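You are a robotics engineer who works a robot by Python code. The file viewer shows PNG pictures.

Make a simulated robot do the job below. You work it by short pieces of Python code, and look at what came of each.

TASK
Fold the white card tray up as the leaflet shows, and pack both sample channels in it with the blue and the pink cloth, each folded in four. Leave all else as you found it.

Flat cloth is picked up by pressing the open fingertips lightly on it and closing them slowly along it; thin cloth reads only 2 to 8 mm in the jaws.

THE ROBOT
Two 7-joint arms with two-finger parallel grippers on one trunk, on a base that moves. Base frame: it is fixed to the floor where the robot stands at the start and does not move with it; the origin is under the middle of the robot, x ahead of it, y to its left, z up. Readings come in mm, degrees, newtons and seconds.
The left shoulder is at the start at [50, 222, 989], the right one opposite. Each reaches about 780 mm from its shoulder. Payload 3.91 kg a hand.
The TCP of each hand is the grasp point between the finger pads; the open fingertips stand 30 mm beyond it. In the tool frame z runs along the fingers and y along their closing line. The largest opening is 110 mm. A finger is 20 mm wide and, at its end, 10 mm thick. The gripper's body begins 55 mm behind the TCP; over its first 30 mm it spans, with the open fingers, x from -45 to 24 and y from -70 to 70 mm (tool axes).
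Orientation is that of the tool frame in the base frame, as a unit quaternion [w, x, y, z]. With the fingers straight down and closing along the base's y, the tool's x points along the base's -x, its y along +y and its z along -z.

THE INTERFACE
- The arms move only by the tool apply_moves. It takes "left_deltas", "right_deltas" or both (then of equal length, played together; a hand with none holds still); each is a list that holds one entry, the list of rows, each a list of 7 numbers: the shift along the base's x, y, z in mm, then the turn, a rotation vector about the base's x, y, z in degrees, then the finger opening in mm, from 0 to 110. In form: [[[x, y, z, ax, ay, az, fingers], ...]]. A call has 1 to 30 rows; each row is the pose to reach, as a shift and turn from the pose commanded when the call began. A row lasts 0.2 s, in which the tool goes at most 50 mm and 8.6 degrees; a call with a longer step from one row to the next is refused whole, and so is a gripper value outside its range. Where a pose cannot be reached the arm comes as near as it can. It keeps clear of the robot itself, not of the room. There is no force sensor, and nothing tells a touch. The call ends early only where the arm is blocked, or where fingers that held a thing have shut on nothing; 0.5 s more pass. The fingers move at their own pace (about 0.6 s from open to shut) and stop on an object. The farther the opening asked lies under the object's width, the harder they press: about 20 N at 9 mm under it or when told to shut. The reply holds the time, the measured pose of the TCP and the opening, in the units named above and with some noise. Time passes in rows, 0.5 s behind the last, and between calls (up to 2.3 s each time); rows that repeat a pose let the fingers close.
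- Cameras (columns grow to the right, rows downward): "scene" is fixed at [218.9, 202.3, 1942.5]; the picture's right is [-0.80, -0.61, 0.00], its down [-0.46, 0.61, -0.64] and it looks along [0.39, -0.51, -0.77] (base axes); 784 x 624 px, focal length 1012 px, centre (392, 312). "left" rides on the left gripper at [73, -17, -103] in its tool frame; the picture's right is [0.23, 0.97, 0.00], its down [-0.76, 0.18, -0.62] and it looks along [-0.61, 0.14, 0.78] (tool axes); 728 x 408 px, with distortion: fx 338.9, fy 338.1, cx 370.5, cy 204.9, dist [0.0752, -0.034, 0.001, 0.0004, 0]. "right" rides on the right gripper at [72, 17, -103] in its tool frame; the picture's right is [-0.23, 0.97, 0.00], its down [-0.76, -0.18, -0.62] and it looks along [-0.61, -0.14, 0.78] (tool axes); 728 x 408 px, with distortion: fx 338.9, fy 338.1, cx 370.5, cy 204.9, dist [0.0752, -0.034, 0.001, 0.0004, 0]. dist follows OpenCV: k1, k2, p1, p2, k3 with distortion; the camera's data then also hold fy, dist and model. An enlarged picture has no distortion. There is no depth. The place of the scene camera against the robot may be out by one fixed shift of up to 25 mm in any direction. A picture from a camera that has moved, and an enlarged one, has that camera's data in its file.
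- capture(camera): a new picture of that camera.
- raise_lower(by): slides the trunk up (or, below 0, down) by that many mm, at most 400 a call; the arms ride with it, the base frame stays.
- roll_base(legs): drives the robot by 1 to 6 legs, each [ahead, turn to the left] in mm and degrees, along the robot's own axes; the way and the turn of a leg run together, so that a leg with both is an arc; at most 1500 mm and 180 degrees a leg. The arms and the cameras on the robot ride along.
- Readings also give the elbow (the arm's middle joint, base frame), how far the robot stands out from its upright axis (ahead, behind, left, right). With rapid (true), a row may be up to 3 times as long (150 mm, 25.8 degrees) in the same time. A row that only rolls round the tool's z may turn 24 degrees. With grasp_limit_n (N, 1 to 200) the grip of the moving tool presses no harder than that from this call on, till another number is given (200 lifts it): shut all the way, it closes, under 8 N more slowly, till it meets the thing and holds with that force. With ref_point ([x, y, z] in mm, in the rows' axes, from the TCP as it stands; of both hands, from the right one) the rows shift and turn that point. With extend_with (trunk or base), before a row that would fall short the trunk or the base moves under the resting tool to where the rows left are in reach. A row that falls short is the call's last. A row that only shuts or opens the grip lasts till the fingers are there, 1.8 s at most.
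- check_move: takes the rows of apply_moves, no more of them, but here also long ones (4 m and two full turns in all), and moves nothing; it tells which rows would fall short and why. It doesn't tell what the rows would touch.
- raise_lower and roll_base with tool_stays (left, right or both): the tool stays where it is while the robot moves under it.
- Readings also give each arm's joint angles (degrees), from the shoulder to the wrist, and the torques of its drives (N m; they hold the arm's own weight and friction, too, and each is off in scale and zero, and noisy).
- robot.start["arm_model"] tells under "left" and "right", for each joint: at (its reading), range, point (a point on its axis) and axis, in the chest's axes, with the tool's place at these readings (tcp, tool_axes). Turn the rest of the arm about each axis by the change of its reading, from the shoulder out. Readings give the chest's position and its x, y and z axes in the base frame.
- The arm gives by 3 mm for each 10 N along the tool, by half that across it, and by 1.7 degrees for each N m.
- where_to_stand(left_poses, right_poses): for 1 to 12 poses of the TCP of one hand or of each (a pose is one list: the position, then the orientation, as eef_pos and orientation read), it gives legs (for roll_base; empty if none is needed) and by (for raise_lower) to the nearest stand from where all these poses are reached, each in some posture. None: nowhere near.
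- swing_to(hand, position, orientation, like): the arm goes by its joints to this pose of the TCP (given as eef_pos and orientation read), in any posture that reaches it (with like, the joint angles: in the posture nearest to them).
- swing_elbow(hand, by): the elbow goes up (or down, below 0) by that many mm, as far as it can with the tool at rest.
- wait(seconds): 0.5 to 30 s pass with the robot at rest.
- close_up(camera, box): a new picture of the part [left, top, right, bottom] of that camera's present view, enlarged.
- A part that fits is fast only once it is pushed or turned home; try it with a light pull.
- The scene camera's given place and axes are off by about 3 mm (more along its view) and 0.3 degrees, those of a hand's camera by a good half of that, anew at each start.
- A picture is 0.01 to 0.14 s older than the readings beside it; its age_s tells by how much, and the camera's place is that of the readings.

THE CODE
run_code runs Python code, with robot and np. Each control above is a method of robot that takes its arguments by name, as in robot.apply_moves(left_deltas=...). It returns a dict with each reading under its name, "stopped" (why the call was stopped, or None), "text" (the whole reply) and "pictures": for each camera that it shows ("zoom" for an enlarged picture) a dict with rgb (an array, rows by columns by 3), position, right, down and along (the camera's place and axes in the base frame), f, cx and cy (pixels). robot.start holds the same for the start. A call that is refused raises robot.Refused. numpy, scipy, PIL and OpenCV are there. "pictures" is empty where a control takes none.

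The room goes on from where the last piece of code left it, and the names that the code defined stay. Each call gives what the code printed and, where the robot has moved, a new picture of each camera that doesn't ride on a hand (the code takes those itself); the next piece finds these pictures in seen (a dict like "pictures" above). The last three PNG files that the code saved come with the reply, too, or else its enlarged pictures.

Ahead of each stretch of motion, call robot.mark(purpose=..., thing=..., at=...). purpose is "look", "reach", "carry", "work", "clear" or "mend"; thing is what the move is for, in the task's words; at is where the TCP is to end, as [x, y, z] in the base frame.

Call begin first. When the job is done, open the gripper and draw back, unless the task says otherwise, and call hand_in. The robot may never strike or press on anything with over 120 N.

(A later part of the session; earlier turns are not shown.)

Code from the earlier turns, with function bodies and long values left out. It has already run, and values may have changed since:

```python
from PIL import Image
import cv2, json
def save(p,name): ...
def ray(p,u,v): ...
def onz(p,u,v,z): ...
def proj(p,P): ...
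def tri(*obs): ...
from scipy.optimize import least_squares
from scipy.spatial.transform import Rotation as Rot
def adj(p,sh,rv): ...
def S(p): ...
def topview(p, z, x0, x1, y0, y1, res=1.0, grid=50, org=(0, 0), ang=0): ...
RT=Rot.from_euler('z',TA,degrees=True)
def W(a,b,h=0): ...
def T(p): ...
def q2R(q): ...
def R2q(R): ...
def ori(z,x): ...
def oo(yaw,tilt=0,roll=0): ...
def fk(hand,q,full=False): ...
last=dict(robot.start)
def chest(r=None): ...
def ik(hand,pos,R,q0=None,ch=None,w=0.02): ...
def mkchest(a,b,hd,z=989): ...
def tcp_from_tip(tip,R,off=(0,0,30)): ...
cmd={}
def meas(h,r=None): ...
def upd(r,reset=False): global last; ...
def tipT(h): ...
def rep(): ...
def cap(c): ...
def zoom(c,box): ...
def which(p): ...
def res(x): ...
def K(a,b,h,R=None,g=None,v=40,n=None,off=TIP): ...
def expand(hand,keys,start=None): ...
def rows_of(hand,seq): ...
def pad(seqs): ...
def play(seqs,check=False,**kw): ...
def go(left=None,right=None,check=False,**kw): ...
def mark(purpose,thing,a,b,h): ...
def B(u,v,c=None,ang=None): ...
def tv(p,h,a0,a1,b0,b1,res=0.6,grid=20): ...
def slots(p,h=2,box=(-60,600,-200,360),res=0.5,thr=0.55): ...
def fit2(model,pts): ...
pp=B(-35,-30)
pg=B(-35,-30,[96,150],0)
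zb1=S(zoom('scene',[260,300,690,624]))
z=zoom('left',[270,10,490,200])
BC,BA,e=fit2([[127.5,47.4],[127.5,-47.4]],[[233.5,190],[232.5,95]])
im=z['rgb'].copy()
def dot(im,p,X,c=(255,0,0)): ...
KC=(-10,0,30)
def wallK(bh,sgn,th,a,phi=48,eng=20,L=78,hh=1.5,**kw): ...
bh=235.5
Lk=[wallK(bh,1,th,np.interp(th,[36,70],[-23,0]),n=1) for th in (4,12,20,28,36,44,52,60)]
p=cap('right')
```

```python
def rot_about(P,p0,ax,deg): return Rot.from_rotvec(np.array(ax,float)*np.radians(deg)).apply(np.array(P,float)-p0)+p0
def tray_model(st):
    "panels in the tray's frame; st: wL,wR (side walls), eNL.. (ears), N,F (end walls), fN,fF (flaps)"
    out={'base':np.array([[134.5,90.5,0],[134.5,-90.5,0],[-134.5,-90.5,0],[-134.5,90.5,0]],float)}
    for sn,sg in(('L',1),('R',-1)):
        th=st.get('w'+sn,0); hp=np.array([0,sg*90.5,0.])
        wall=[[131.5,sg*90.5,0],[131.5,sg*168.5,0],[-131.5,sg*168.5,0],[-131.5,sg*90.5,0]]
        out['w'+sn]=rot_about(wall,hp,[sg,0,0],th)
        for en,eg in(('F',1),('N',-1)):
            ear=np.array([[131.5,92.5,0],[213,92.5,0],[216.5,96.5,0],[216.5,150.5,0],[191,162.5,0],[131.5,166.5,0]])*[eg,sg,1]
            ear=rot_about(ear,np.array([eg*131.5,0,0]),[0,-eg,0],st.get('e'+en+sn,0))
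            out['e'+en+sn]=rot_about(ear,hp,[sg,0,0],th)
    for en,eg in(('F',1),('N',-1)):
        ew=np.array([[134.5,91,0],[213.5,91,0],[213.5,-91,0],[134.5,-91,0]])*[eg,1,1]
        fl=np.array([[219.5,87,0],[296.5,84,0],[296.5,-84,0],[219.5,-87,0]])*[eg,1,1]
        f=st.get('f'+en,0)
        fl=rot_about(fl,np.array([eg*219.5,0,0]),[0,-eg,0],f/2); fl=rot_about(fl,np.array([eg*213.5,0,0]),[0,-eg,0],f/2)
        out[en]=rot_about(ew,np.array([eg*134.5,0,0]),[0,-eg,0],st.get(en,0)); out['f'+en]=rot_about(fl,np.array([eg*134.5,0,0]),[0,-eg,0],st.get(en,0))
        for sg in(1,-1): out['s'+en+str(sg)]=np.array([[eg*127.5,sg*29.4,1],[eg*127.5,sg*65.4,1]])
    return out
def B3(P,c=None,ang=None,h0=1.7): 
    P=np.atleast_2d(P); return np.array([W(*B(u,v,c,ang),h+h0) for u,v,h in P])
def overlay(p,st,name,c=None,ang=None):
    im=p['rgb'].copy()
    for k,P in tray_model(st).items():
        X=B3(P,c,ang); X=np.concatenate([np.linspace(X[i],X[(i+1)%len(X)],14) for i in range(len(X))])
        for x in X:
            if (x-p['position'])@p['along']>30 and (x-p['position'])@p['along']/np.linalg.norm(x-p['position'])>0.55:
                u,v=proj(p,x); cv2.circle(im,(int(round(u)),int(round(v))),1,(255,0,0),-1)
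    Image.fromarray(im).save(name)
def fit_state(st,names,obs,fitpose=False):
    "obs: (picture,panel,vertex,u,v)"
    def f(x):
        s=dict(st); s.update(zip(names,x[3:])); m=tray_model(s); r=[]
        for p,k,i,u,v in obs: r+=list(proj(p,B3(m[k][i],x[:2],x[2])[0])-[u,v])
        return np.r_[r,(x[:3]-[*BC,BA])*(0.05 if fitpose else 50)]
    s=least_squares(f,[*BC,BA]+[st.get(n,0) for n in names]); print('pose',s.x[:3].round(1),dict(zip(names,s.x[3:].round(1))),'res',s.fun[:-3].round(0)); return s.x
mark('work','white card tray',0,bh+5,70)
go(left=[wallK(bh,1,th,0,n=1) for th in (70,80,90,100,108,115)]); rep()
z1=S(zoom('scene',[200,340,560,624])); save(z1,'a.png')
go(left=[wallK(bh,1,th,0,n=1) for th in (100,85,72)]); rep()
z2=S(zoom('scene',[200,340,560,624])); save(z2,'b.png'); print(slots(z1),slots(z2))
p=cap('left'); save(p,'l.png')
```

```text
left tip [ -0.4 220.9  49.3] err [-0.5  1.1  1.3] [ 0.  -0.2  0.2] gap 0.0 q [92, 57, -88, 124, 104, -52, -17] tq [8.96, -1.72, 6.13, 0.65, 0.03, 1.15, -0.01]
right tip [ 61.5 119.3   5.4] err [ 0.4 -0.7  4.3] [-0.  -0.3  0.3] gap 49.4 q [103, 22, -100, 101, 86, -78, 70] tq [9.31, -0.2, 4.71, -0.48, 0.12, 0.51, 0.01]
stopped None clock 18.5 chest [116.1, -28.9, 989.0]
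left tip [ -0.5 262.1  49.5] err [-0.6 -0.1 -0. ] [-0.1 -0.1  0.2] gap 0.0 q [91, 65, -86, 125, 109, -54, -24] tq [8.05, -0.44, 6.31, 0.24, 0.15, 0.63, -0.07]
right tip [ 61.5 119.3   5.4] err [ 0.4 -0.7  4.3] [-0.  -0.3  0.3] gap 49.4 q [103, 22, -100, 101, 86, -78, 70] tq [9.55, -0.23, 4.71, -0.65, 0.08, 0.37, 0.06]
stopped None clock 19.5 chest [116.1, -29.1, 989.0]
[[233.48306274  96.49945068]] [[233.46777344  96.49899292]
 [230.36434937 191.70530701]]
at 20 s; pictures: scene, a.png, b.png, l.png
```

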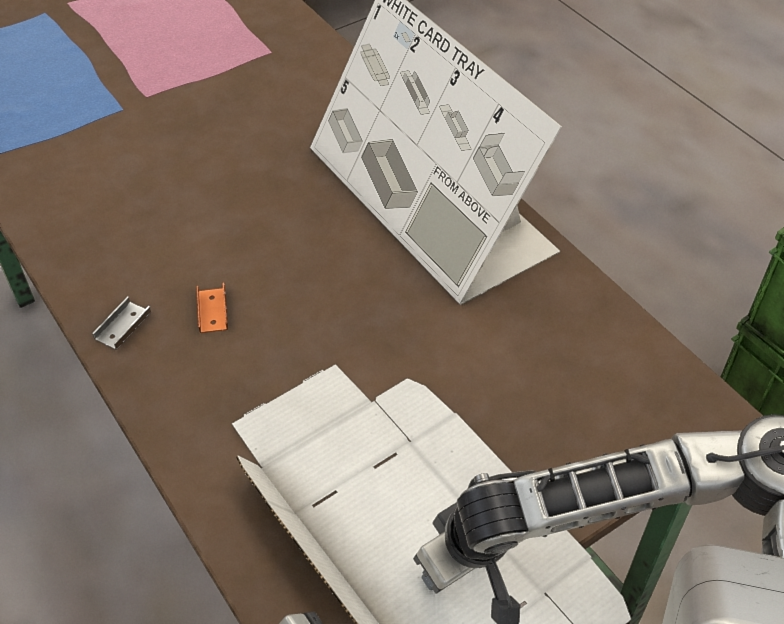

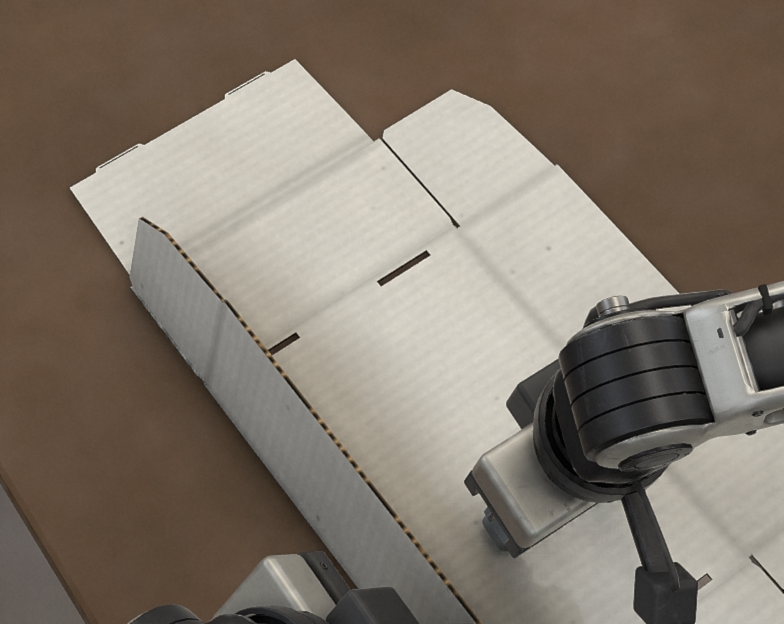

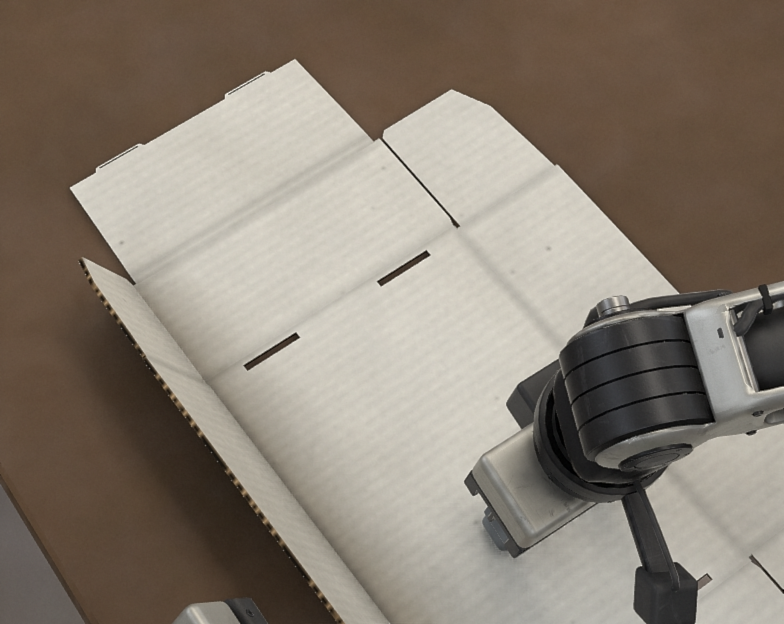

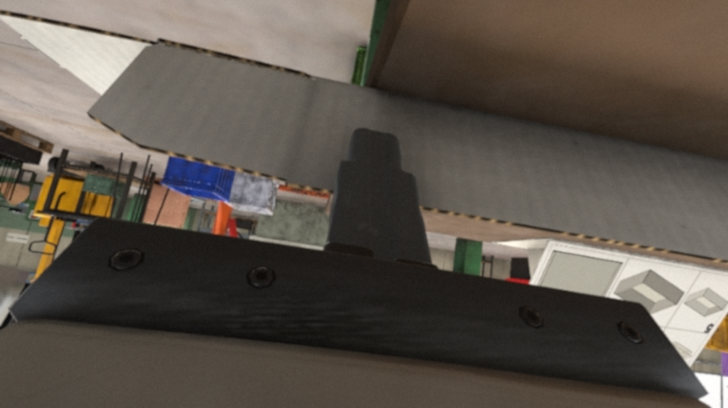

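```python
BC,BA,e=fit2([[127.5,47.4],[127.5,-47.4]],[[230.4,191.7],[233.5,96.5]]); print(BC,BA)
com=lambda z:[(z,'fF',1,71,187),(z,'fF',2,296,60),(z,'eFR',3,452,90),(z,'wR',1,558,165)]
x=fit_state({'wL':110},['wL'],com(z1)+[(z1,'eFL',3,141,219)],True)
x=fit_state({'wL':75},['wL'],com(z2)+[(z2,'eFL',3,83,258)],True)
BC,BA=x[:2],x[2]
overlay(z2,{'wL':x[3]},'b.png'); overlay(p,{'wL':x[3]},'l.png')
```

```text
[104.51754364 139.95041371] 1.8650648914444645
pose [103.2 139.5   1.9] {'wL': np.float64(103.8)} res [-1.  1. -0. -1.  1.  0.  0.  0. -0. -1.]
pose [103.1 139.2   2. ] {'wL': np.float64(64.8)} res [-1.  2. -0. -1.  1. -0.  1.  0. -1. -1.]
at 20 s; pictures: b.png, l.png
```

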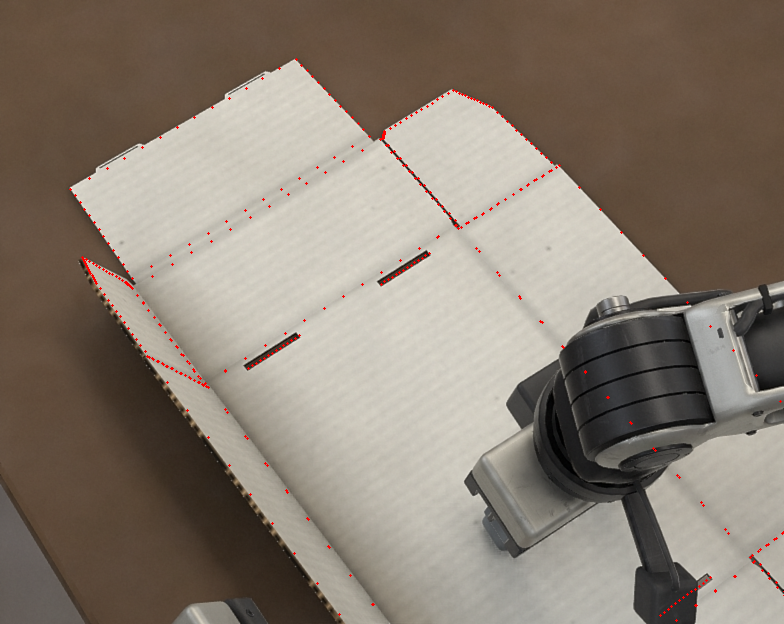

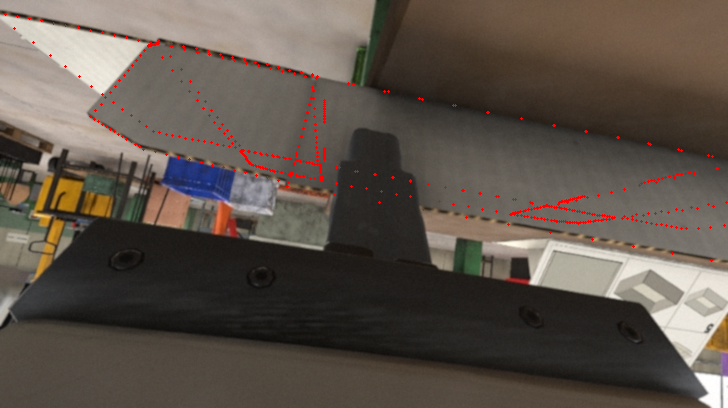

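```python
bh=227.0
mark('work','white card tray',25,bh-20,55)
ths=(78,90,102,114,124,132,139)
go(left=[wallK(bh,1,th,np.interp(th,[65,100],[0,25]),n=1,R=oo(-90,np.interp(th,[70,130],[42,50]))) for th in ths],right=[K(*pg,0.0,n=2)]); rep()
z1=S(zoom('scene',[200,340,560,624])); save(z1,'a.png')
mark('clear','white card tray',25,bh+65,85)
go(left=[wallK(bh,1,th,25,n=1) for th in (120,100,80)]+[K(25,bh+45,62,off=KC,n=1)]); rep()
z2=S(zoom('scene',[200,340,560,624])); save(z2,'b.png'); print(slots(z1),slots(z2))
```

```text
left tip [ 26.4 192.7  37.4] err [1.1 2.2 4.2] [-0.4 -0.4  0.4] gap 0.0 q [86, 54, -87, 118, 106, -43, -24] tq [7.08, -2.77, 3.97, 1.34, 0.01, 0.56, -0.01]
right tip [ 61.4 119.3   5.4] err [ 0.3 -0.6  5.3] [-0.2 -0.3  0.3] gap 49.4 q [103, 22, -100, 101, 86, -78, 70] tq [8.37, -0.39, 4.46, 0.16, 0.45, 0.7, 0.06]
stopped None clock 21.2 chest [115.9, -28.6, 988.5]
left tip [ 24.5 278.2  54.6] err [-0.5 -0.2  0.2] [-0.1 -0.1 -0.1] gap 0.0 q [84, 69, -82, 120, 119, -51, -40] tq [8.23, 0.22, 6.28, 0.15, 0.13, 0.5, 0.01]
right tip [ 61.4 119.2   5.4] err [ 0.3 -0.7  5.3] [-0.1 -0.3  0.2] gap 49.4 q [103, 22, -100, 101, 86, -78, 70] tq [9.07, -0.67, 4.2, -0.12, 0.43, 0.26, 0.08]
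stopped None clock 22.4 chest [116.1, -29.2, 989.7]
[[233.50436401  96.50015259]] [[233.47503662  96.49914551]
 [230.36434937 191.70530701]]
at 22 s; pictures: scene, a.png, b.png
```

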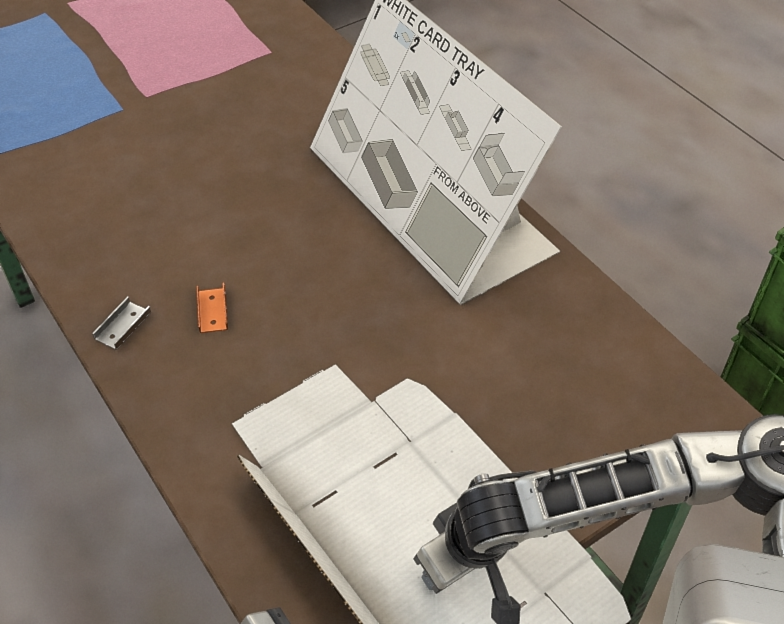

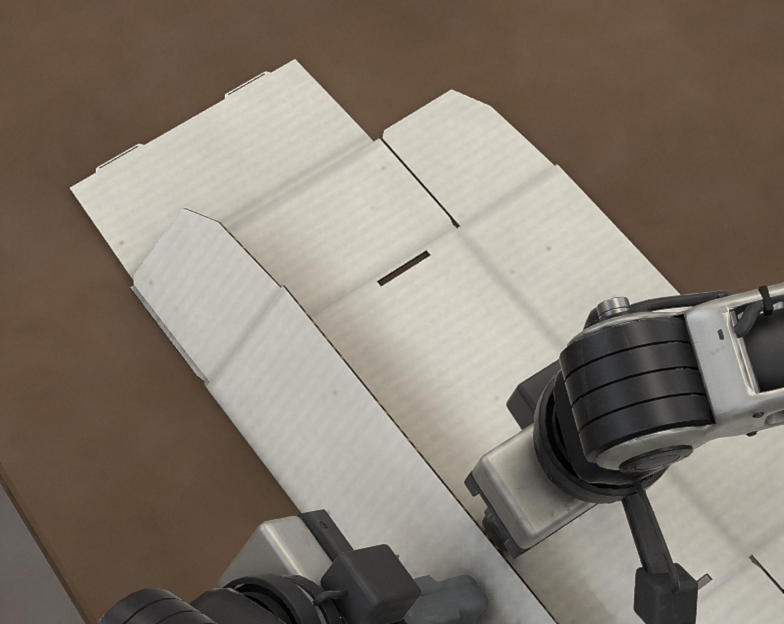

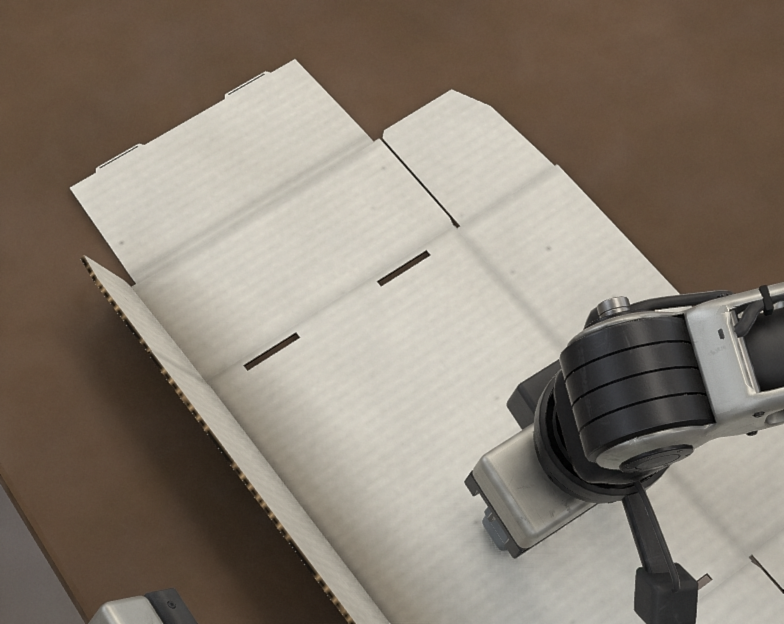

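```python
x=fit_state({'wL':130},['wL'],com(z1)+[(z1,'eFL',3,185,209),(z1,'eFL',4,219,221),(z1,'wL',1,285,287)],True)
x=fit_state({'wL':75},['wL'],com(z2)+[(z2,'eFL',3,85,256)],True)
z3=S(zoom('scene',[200,340,560,624])); save(z3,'b.png')
p=cap('left'); overlay(p,{'wL':x[3]},'l.png')
```

```text
pose [103.7 139.7   1.9] {'wL': np.float64(136.3)} res [-1.  0. -0. -2.  1. -0.  0. -0.  0. -0.  1.  2. -1. -0.]
pose [103.1 139.2   2. ] {'wL': np.float64(66.4)} res [-1.  1. -0. -1.  1. -0.  1.  0. -1. -1.]
at 22 s; pictures: b.png, l.png
```

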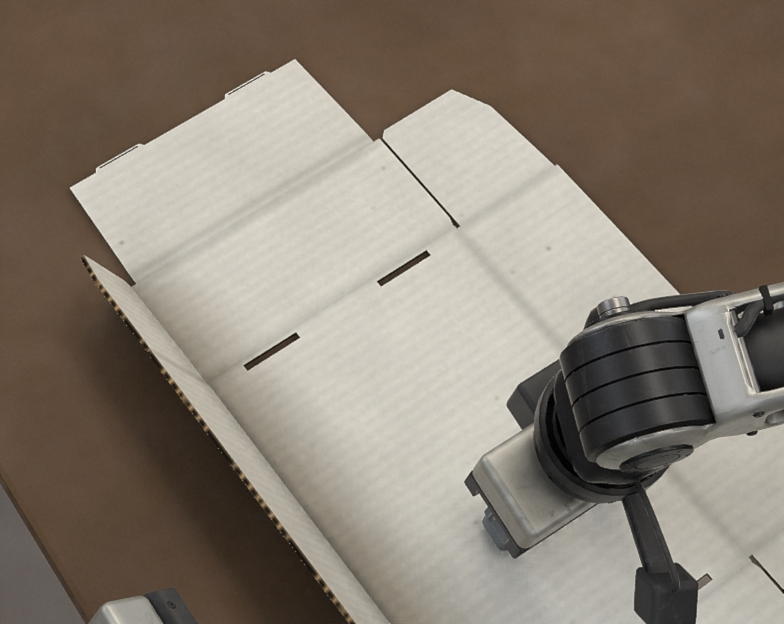

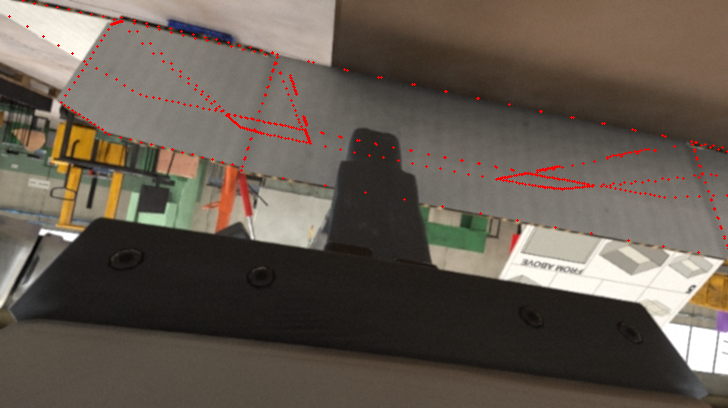

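```python
ST={'wL':66}
hp=B(-15,-15); print(hp,B(-131.5,-168.5),B(-125,-90.5))
Lk=[K(35,290,100,oo(-90,38),10,n=3),K(70,200,105,oo(-90+BA,15),60,n=4),K(*hp,50,oo(-90+BA,0),90,n=3),K(*hp,12,n=2),K(*hp,-1.5,n=2)]
Rk=[K(55,105,45,oo(10,15),40,n=2),K(10,10,70,oo(50,28),10,n=5),K(-22,-75,35,oo(90,42),0,n=6)]
go(left=Lk,right=Rk,check=True)
```

```text
[ 88.63922717 123.63149094] [-22.38186862 -33.8766558 ] [-18.63323786  44.30389016]
14 rows; every row is in reach
at 22 s; pictures: scene
```

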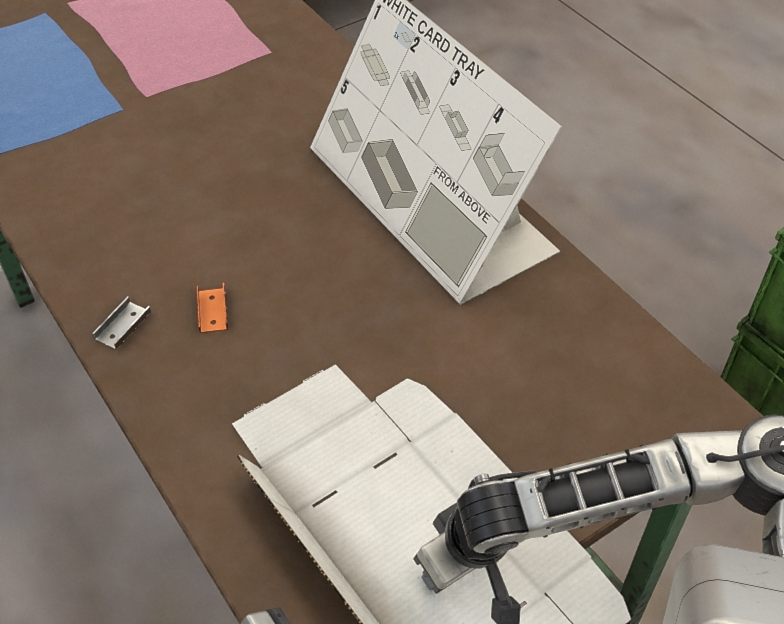

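```python
mark('reach','white card tray',-22,-55,57)
go(left=Lk,right=Rk); rep()
z=zoom('right',[250,0,470,190]); im=z['rgb'].copy()
for uv in [(-131.5,-168.5),(-132,-92),(-127.5,-65),(-127.5,-29),(-100,-168.5),(-60,-168.5)]: dot(im,z,W(*B(*uv),3))
for b in (-40,-60,-80,-100): dot(im,z,W(0,b,0),(0,255,0))
Image.fromarray(im).save('a.png')
p=cap('right'); overlay(p,ST,'r.png')
```

```text
left tip [ 88.7 123.3   2.8] err [ 0.2 -0.2  4.3] [-0.3  0.2 -0.1] gap 90.4 q [100, 5, -98, 69, 102, -86, -15] tq [10.51, -0.11, 3.54, -0.35, -0.26, 0.08, -0.03]
right tip [-22.3 -75.   35.2] err [-0.2 -0.   0.2] [0.  0.1 0. ] gap 0.0 q [86, 69, -83, 96, 129, -82, -75] tq [10.36, 1.99, 6.77, 0.28, 0.43, 0.29, 0.06]
stopped None clock 25.6 chest [116.1, -29.0, 989.0]
at 26 s; pictures: scene, a.png, r.png
```

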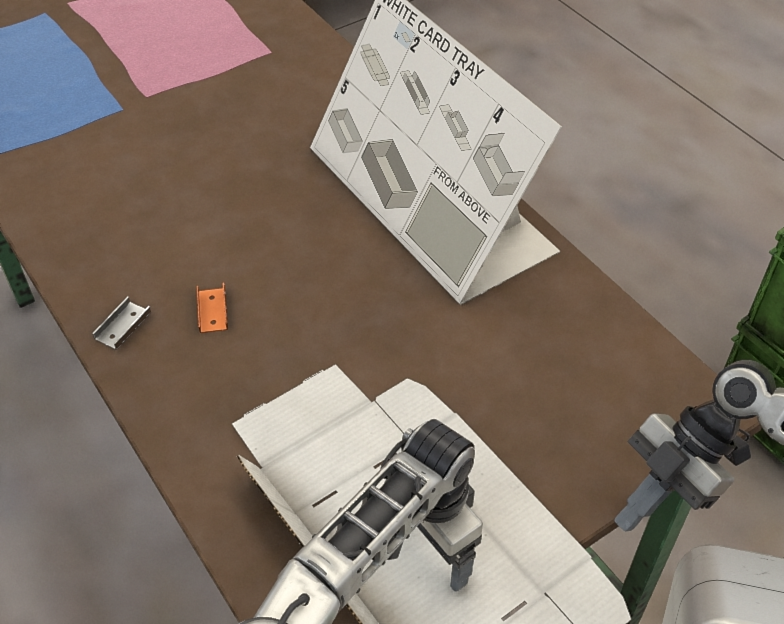

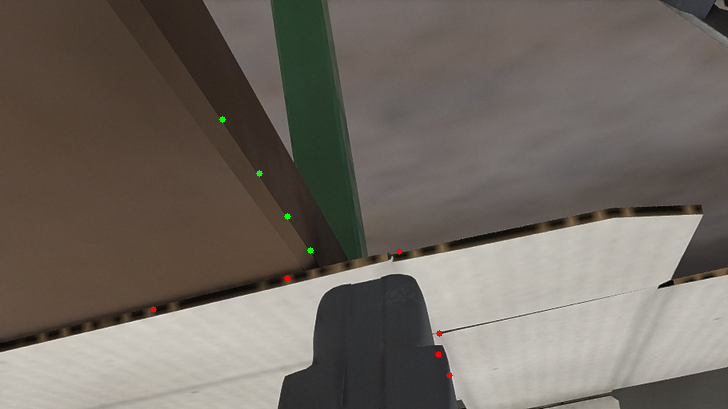

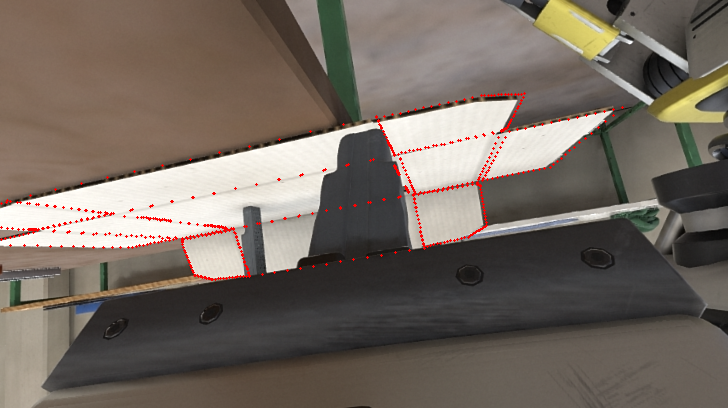

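```python
bh=45.0; a0=-19.5
mark('reach','white card tray',a0,-45,5)
go(right=[K(a0,bh-78-5,-17,off=KC,v=22),K(a0,bh-78+13.4,-17,off=KC,v=10)])
mark('work','white card tray',15,bh,72)
Rk=[wallK(bh,-1,th,np.interp(th,[34,80],[a0,15]),n=1) for th in (4,12,20,28,36,45,54,64,75,86,97,107)]
go(right=Rk); rep()
z1=S(zoom('scene',[200,320,640,624])); save(z1,'a.png')
mark('clear','white card tray',15,-60,130)
go(right=[wallK(bh,-1,th,15,n=1) for th in (90,72)]+[K(15,bh-60,75,off=KC,n=1),K(15,bh-90,125,n=2)]); rep()
z2=S(zoom('scene',[200,320,640,624])); save(z2,'b.png'); print(slots(z1),slots(z2))
```

```text
left tip [ 88.9 124.6   2.8] err [0.4 1.  4.3] [-0.1  0.2 -0.1] gap 90.1 q [100, 5, -98, 69, 102, -86, -15] tq [10.02, -0.94, 4.23, -0.1, -0.05, 0.77, 0.07]
right tip [14.8 51.1 52.7] err [-0.3 -2.   2.1] [-0.2  0.  -0.1] gap 0.0 q [90, 53, -84, 100, 125, -70, -57] tq [10.8, -1.27, 6.94, 0.84, 0.9, 0.78, -0.01]
stopped None clock 29.9 chest [116.1, -29.1, 989.3]
left tip [ 88.8 124.5   2.8] err [0.3 0.9 4.3] [-0.1  0.2 -0.1] gap 90.1 q [100, 5, -99, 69, 102, -86, -15] tq [10.2, -0.87, 4.16, -0.12, -0.1, 0.65, 0.07]
right tip [ 14.8 -45.4 124.7] err [-0.2 -0.4 -0.3] [ 0.   0.1 -0. ] gap 0.0 q [97, 59, -81, 87, 132, -88, -65] tq [11.03, -0.59, 6.67, -0.78, 0.44, 0.34, -0.03]
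stopped None clock 32.1 chest [116.2, -28.9, 989.2]
[[232.5  190.75]] [[232.50003052 190.50001526]]
at 32 s; pictures: scene, a.png, b.png
```

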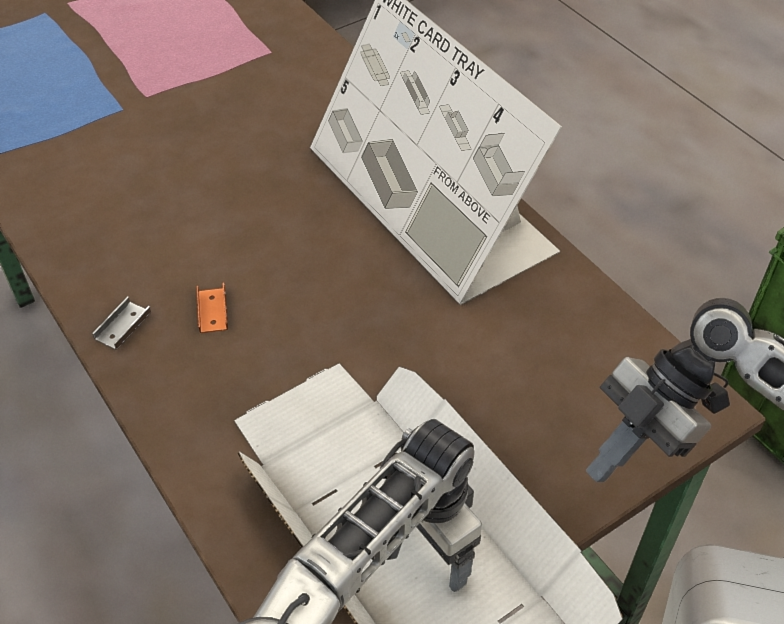

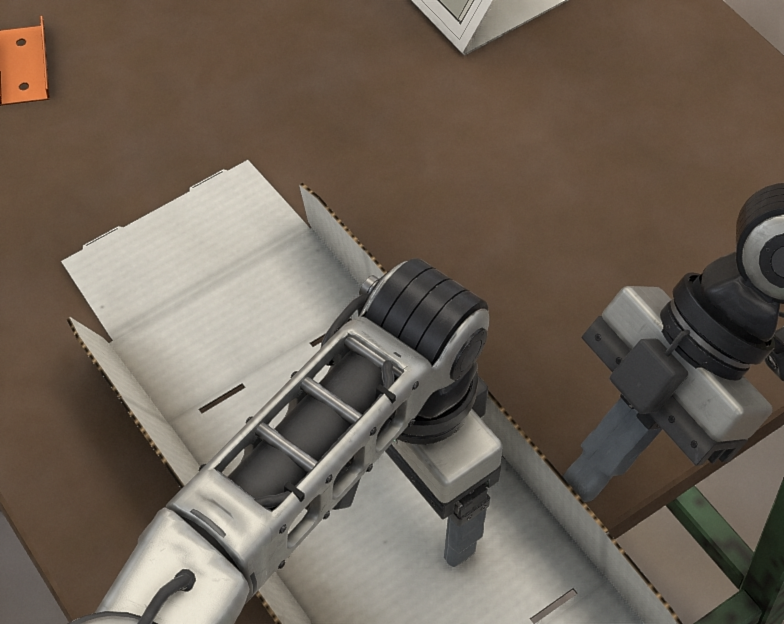

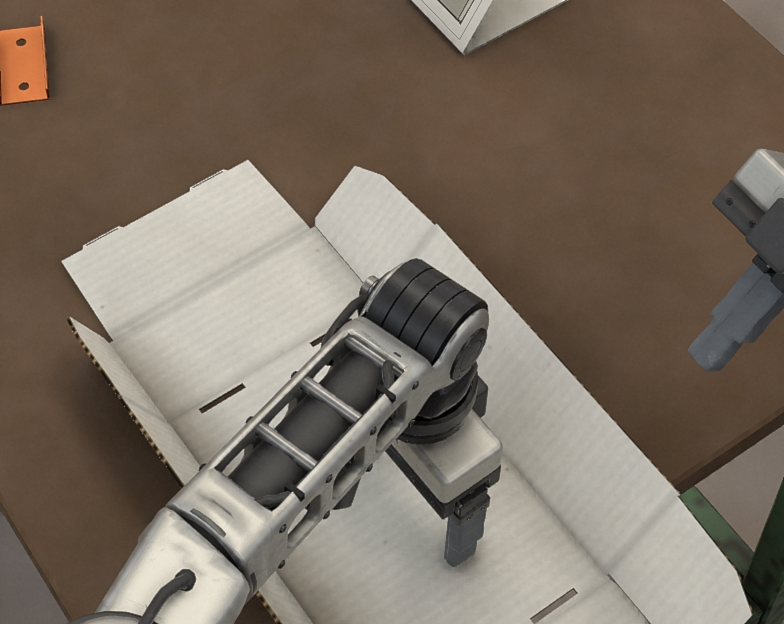

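```python
com=lambda z:[(z,'fF',1,62,261),(z,'fF',2,248,161),(z,'sF1',1,200,410),(z,'sN-1',1,576,591),(z,'sN-1',0,532,619)]
x=fit_state({'wL':66,'wR':100},['wL','wR'],com(z1)+[(z1,'eFL',3,70,319),(z1,'eFR',3,302,184)],True)
x=fit_state({'wL':66,'wR':66},['wL','wR'],com(z2)+[(z2,'eFL',3,70,319),(z2,'eFR',3,356,166),(z2,'wR',1,438,225),(z2,'wR',2,679,494)],True)
BC,BA=x[:2],x[2]; ST={'wL':x[3],'wR':x[4]}; overlay(z2,ST,'b.png')
```

```text
pose [104.2 141.4   0.6] {'wL': np.float64(65.1), 'wR': np.float64(98.5)} res [-1.  1.  0. -2.  2.  1. -0. -0.  1.  2. -1. -1. -1. -1.]
pose [104.1 141.7   0.6] {'wL': np.float64(65.3), 'wR': np.float64(47.1)} res [-1.  1.  0. -1.  2.  1. -1.  0.  1.  2. -1. -1. -0. -1. -1. -2.  1.  0.]
at 32 s; pictures: b.png
```

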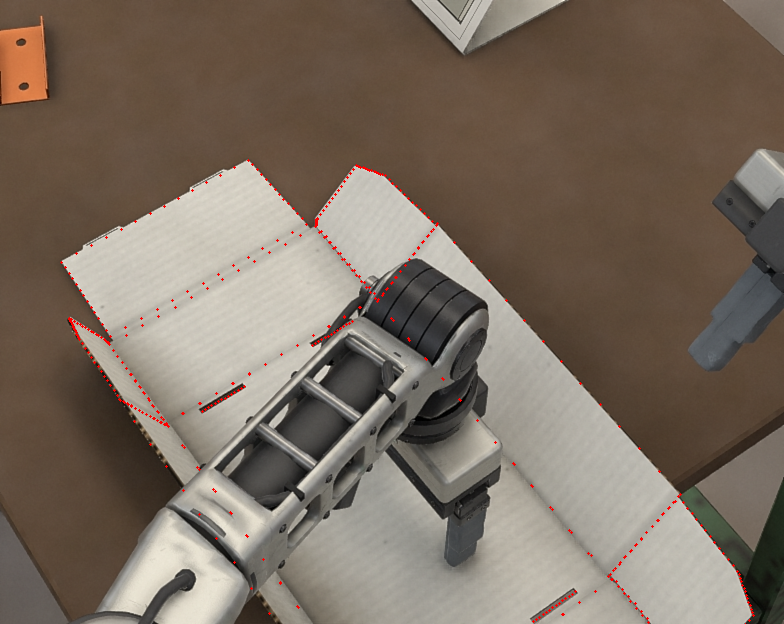

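```python
bh=50.4
mark('work','white card tray',25,bh+20,58)
Rk=[K(22,bh-58,62,off=KC,n=2)]+[wallK(bh,-1,th,25,n=1,R=oo(90,np.interp(th,[60,120],[42,50]))) for th in (58,72,86,100,112,122)]
go(right=Rk); rep()
for th in (131,138):
    go(right=[wallK(bh,-1,th,25,n=1)]); rep()
z1=S(zoom('scene',[200,320,640,624])); save(z1,'a.png')
p=cap('left'); save(p,'l.png')
```

```text
left tip [ 88.9 127.2   2.8] err [0.4 3.3 4.3] [ 0.4  0.2 -0.5] gap 90.1 q [100, 5, -99, 69, 102, -87, -16] tq [10.31, -4.0, 5.92, 0.05, 0.6, 1.78, 0.33]
right tip [27.1 64.5 56.7] err [ 1.5 -9.2 12.5] [ 0.9 -0.9 -0.7] gap 0.0 q [86, 52, -84, 97, 132, -66, -64] tq [0.97, -7.19, -0.6, 4.46, -1.26, 0.39, -0.06]
stopped None clock 34.2 chest [114.7, -29.0, 988.4]
left tip [ 88.4 127.2   2.8] err [-0.2  3.4  4.3] [ 0.5  0.1 -0.7] gap 89.7 q [100, 5, -99, 69, 102, -87, -16] tq [10.36, -3.95, 6.36, 0.23, 0.61, 2.01, 0.38]
right tip [27.5 68.7 59.4] err [  1.6 -12.7  20.1] [ 1.6 -1.4 -1. ] gap 0.0 q [86, 52, -83, 97, 132, -64, -63] tq [-5.09, -10.1, -5.67, 5.91, -2.55, -0.33, -0.1]
stopped None clock 34.6 chest [113.9, -28.9, 988.6]
left tip [ 88.  127.5   2.9] err [-0.7  3.6  4.4] [ 0.6  0.  -0.8] gap 89.7 q [100, 5, -99, 69, 102, -87, -16] tq [10.74, -4.42, 6.66, 0.13, 0.74, 2.04, 0.45]
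right tip [27.8 72.1 61.4] err [  1.8 -14.7  26.7] [ 2.3 -1.7 -1. ] gap 0.0 q [86, 52, -83, 98, 132, -64, -64] tq [-9.18, -11.9, -9.11, 5.7, -3.86, -0.62, -0.07]
stopped None clock 35.2 chest [113.3, -28.8, 988.6]
at 35 s; pictures: scene, a.png, l.png
```

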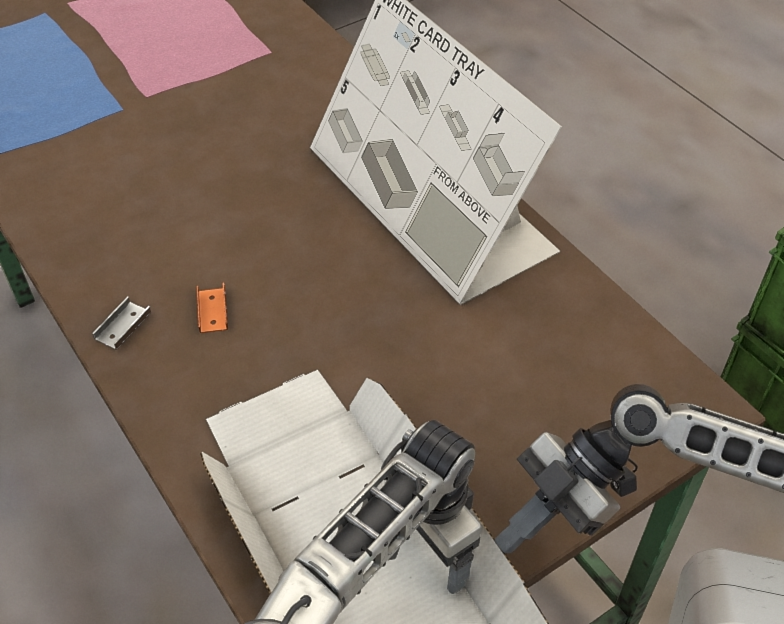

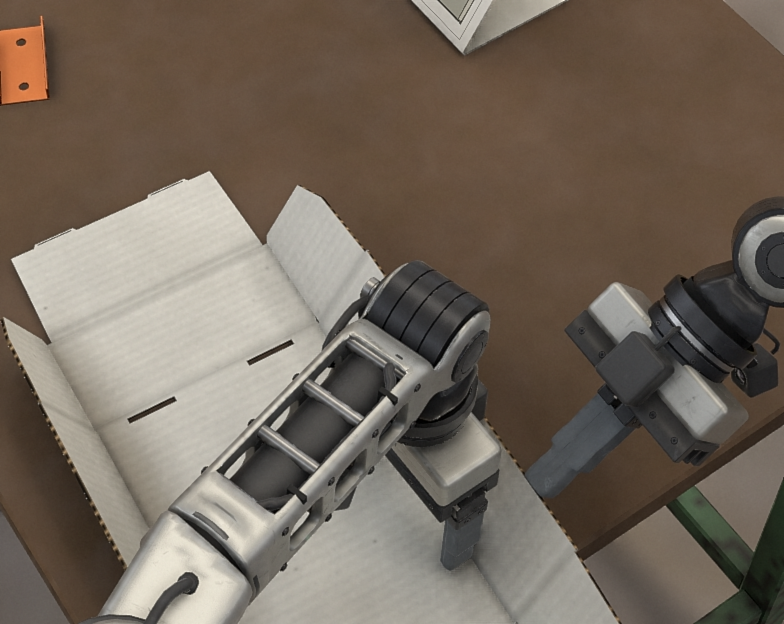

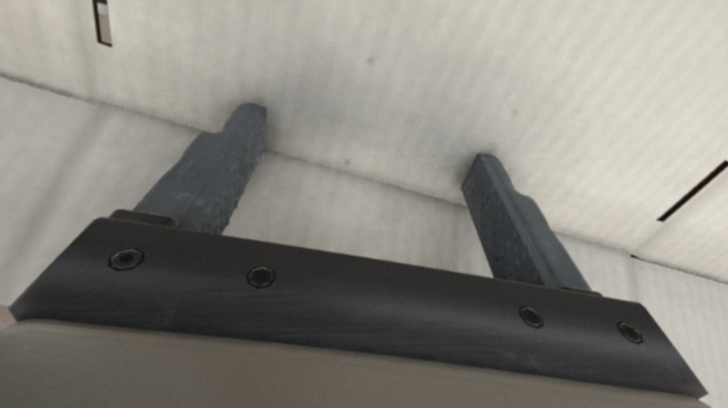

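```python
t=tipT('right')
mark('mend','white card tray',25,-10,125)
go(right=[K(t[0]-2,t[1]-2,t[2]+2,n=2),K(t[0]-2,t[1]-30,t[2]+30,n=2)]); rep()
z2=S(zoom('scene',[180,320,620,624])); save(z2,'b.png'); print(slots(z2))
p=cap('left'); save(p,'l.png'); p=cap('right'); save(p,'r.png')
```

```text
left tip [ 88.8 124.2   2.8] err [0.2 0.6 4.3] [-0.2  0.1 -0.2] gap 90.4 q [100, 5, -99, 69, 102, -86, -15] tq [10.23, -0.31, 4.26, -0.19, -0.13, 0.6, 0.04]
right tip [26.3 42.3 91.8] err [0.4 0.2 0.5] [-0.1 -0.2 -0.2] gap 0.0 q [89, 54, -81, 94, 133, -73, -63] tq [11.5, 1.27, 6.77, 0.18, 0.46, 0.49, -0.03]
stopped None clock 36.4 chest [116.2, -28.9, 991.2]
[[251.62796021 234.16324615]
 [244.29971313 139.47621155]]
at 36 s; pictures: scene, b.png, l.png, r.png
```

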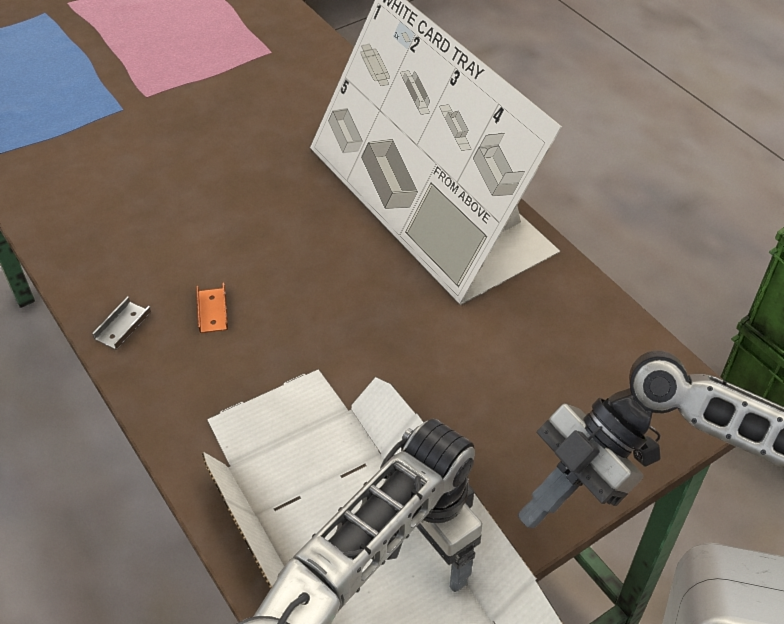

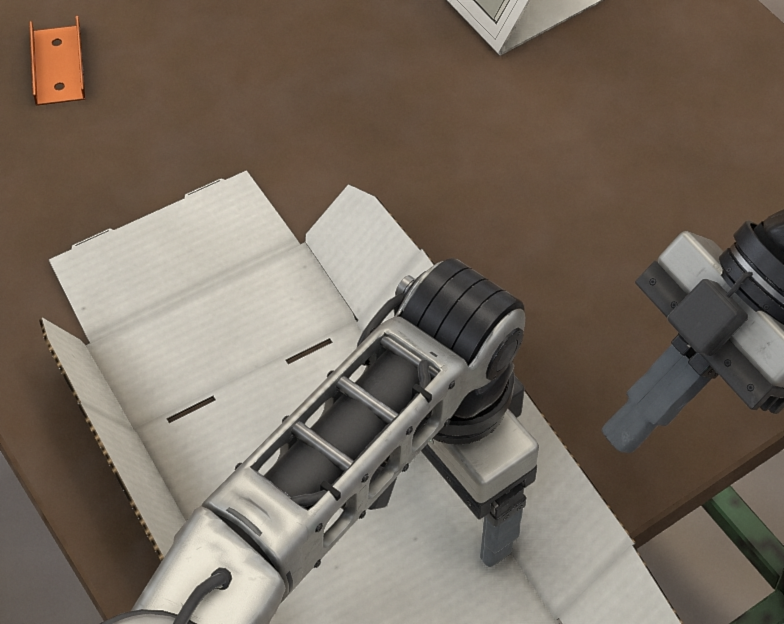

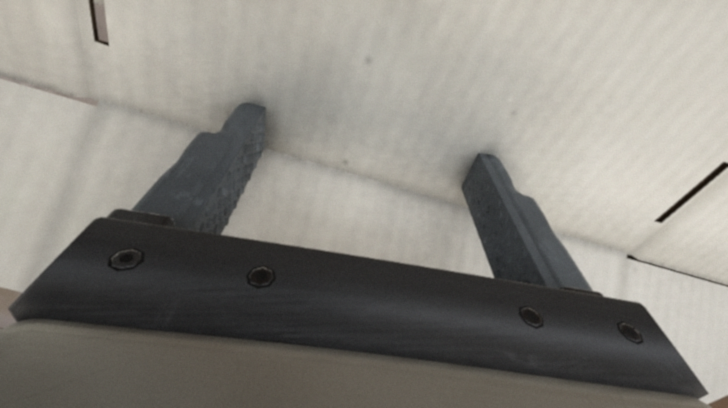

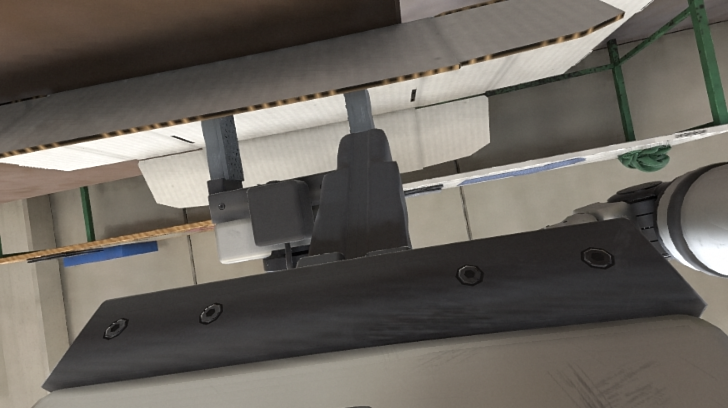

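```python
BC,BA=np.array([120.8,196.6]),-4.4
x=fit_state({'wL':66,'wR':50},['wL','wR'],[(z2,'fF',1,50,260),(z2,'fF',2,247,171),(z2,'sF1',1,168,420),(z2,'sF-1',1,331,341),(z2,'eFL',3,41,319),(z2,'eFR',3,350,185),(z2,'wR',2,636,545)],True)
BC,BA=x[:2],x[2]; ST={'wL':x[3],'wR':x[4]}; overlay(z2,ST,'b.png'); overlay(p,ST,'r.png')
```

```text
pose [119.4 196.8  -4.4] {'wL': np.float64(64.0), 'wR': np.float64(45.1)} res [-1. -0.  0. -0.  1.  1. -0.  0. -0. -0.  1. -0. -1. -0.]
at 36 s; pictures: b.png, r.png
```

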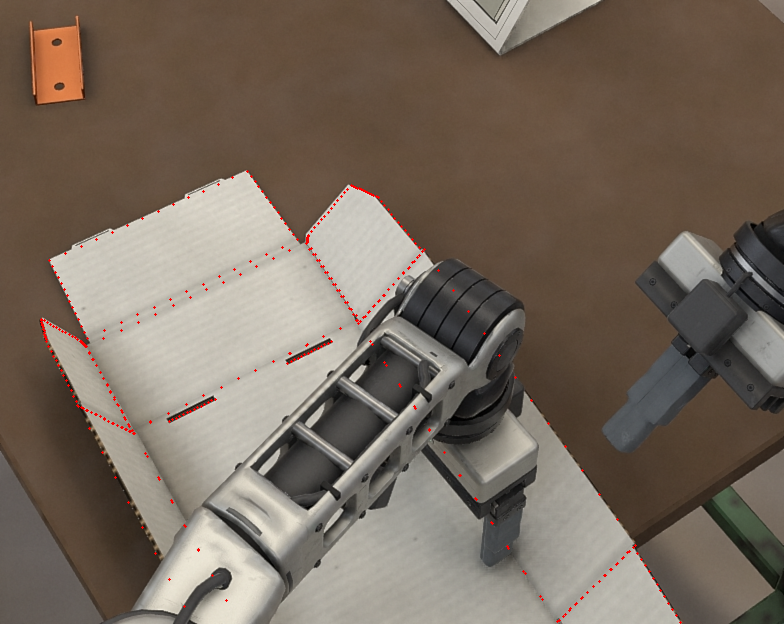

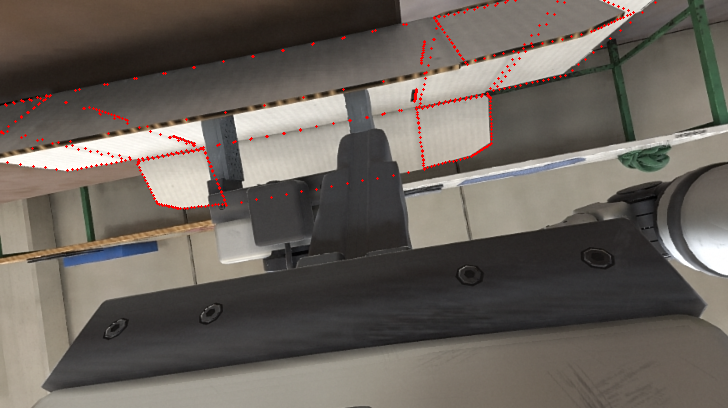

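```python
def KT(u,v,h,R=None,g=None,**kw):
    a,b=B(u,v); return K(a,b,h,R,g,**kw)
def ot(yaw,tilt=0,roll=0): return oo(yaw+BA,tilt,roll)
def toTray(X):
    q=T(X); t=np.radians(BA); d=q[...,:2]-BC
    return np.stack([d[...,0]*np.cos(t)+d[...,1]*np.sin(t),-d[...,0]*np.sin(t)+d[...,1]*np.cos(t),q[...,2]],-1)
def dirW(d): return (RT*Rot.from_euler('z',BA,degrees=True)).apply(d)
def support(R,n,hw=(10,10),rr=2.5):
    "how far the closed fingertip's centre stands off a plane of outer normal n (tray frame)"
    m=-R.inv().apply(dirW(n))
    return abs(m[0])*(hw[0]-rr)+abs(m[1])*(hw[1]-rr)+m[2]*(-rr)+rr, m
def on_panel(P,nrm,R,gap=0,**kw):
    "fingertip (closed) touching the panel at mid-plane point P whose outer normal is nrm"
    nrm=np.array(nrm,float); s,m=support(R,nrm)
    c=np.array(P,float)+nrm*(s+1.4+gap)
    return KT(*c,R=R,**kw)
def side_key(sg,th,u,R,r=54,gap=0,**kw):
    t=np.radians(th); return on_panel([u,sg*(90.5+r*np.cos(t)),1.5+r*np.sin(t)],[0,sg*np.sin(t),-np.cos(t)],R,gap,**kw)
def err(h): 
    p,R=meas(h); return np.linalg.norm(p-cmd[h][0])
Rw=ot(90,50)
k=side_key(-1,45,-45,Rw,r=48,gap=6); print(toTray(k['p']))
hp=B(-15,25)
mark('mend','white card tray',*hp,30)
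Lk=[K(88.5,130,16,n=2),KT(-15,25,18,ot(-90,0),n=3),KT(-15,25,-2,n=3)]
Rk=[KT(-60,-185,65,ot(90,46),n=3),KT(-45,-172,32,Rw,n=3),side_key(-1,45,-45,Rw,r=48,gap=6,n=2)]
go(left=Lk,right=Rk); rep()
mark('work','white card tray',*B(-45,-80),70)
ok=True
for grp in [(52,62,73,85),(97,109,120)]:
    go(right=[side_key(-1,th,-45,Rw,r=np.interp(th,[45,80],[48,54]),n=1) for th in grp]); rep()
    if err('right')>5.5: print('too much'); break
z1=S(zoom('scene',[180,320,620,624])); save(z1,'a.png')
```

```text
[ -45.         -136.57053179   23.31171921]
left tip [106.5 222.9   2.8] err [0.3 0.  4.8] [-0.1  0.2  0.1] gap 90.4 q [101, 22, -100, 83, 101, -86, -25] tq [9.58, -0.29, 3.7, -0.35, -0.26, 0.29, -0.04]
right tip [63.4 64.2 22.9] err [-0.5  0.  -0.3] [-0.2 -0.1  0.1] gap 0.0 q [83, 48, -85, 90, 129, -63, -65] tq [12.33, 1.89, 7.13, 0.52, 0.51, 0.39, -0.02]
stopped None clock 38.4 chest [115.9, -29.0, 988.8]
left tip [106.5 222.9   2.8] err [0.3 0.  4.8] [-0.1  0.2  0.1] gap 90.4 q [101, 22, -100, 83, 101, -86, -25] tq [9.45, -0.45, 3.79, -0.33, -0.23, 0.43, -0.06]
right tip [66.9 96.5 54.4] err [ 0.3 -1.4 -0.1] [-0.2 -0.2  0.1] gap 0.0 q [88, 44, -85, 91, 129, -62, -58] tq [13.45, -0.75, 7.62, 0.78, 0.85, 0.72, 0.01]
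stopped None clock 39.5 chest [115.9, -29.2, 987.6]
left tip [106.5 222.9   2.8] err [0.3 0.  4.8] [-0.1  0.2  0.1] gap 90.4 q [101, 22, -100, 83, 101, -86, -25] tq [9.61, -0.4, 3.78, -0.31, -0.27, 0.39, -0.02]
right tip [ 70.  133.   50.6] err [ 0.4 -1.6  1. ] [-0.1 -0.4 -0.1] gap 0.0 q [88, 40, -86, 92, 126, -58, -54] tq [12.35, -1.14, 6.78, 1.57, 0.67, 0.52, 0.04]
stopped None clock 40.5 chest [115.9, -29.2, 987.7]
at 41 s; pictures: scene, a.png
```

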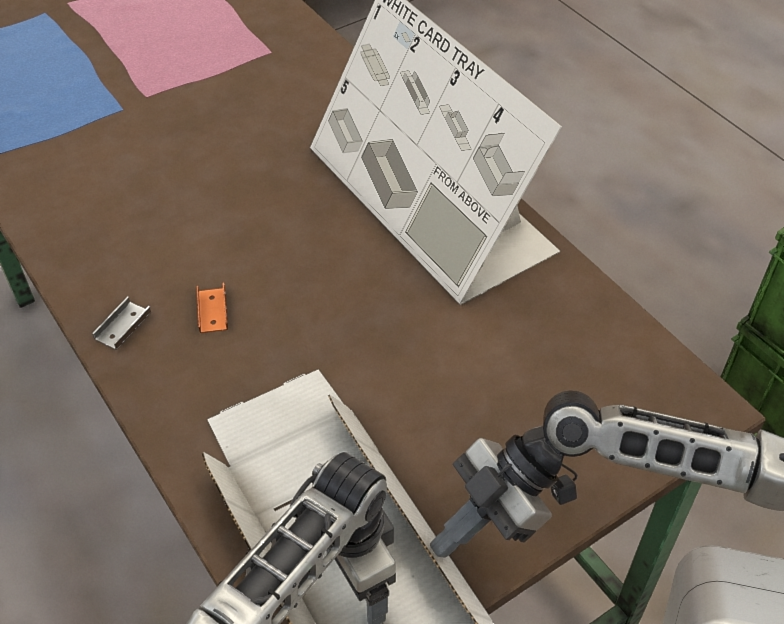

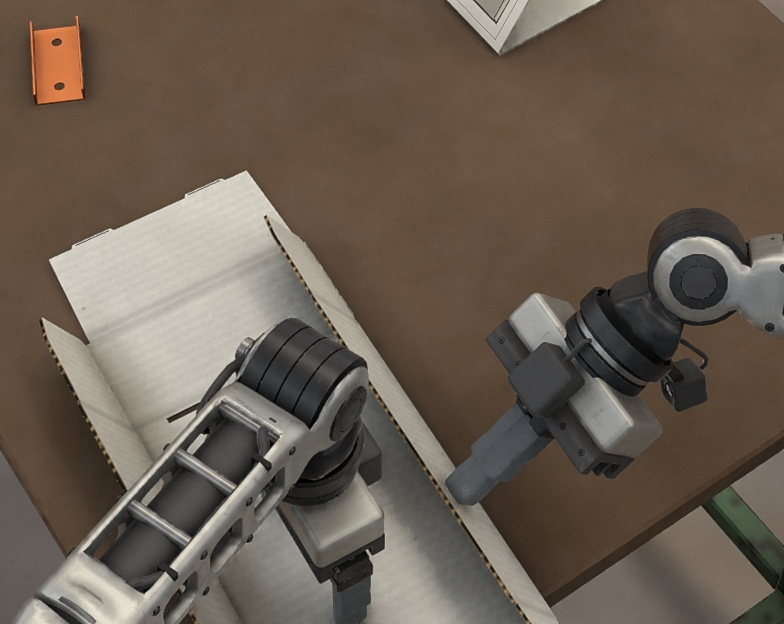

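```python
for grp in [(127,133),(139,),(145,),(151,),(157,),(163,)]:
    go(right=[side_key(-1,th,-45,Rw,n=1) for th in grp]); print(grp, round(err('right'),1), last['right_joint torques'])
    if err('right')>4.5: print('stop'); break
rep()
z1=S(zoom('scene',[180,320,620,624])); save(z1,'a.png')
p=cap('left'); save(p,'l.png')
```

```text
(127, 133) 2.2 [12.26, -1.61, 7.02, 1.28, 0.54, 0.92, 0.06]
(139,) 3.5 [12.33, -1.68, 6.73, 1.11, 0.51, 0.91, 0.02]
(145,) 6.2 [10.45, -3.02, 5.48, 1.01, 0.25, 1.01, 0.02]
stop
left tip [106.6 223.    2.8] err [0.4 0.1 4.8] [-0.   0.2  0.1] gap 90.4 q [101, 22, -100, 83, 101, -86, -25] tq [9.42, -0.97, 3.88, 0.01, -0.07, 0.42, -0.03]
right tip [ 71.  148.1  39.9] err [ 0.2 -4.1  4.7] [-0.2 -0.4 -0. ] gap 0.0 q [86, 38, -86, 91, 125, -56, -53] tq [10.45, -3.02, 5.48, 1.01, 0.25, 1.01, 0.02]
stopped None clock 42.4 chest [115.4, -29.3, 987.7]
at 43 s; pictures: scene, a.png, l.png
```

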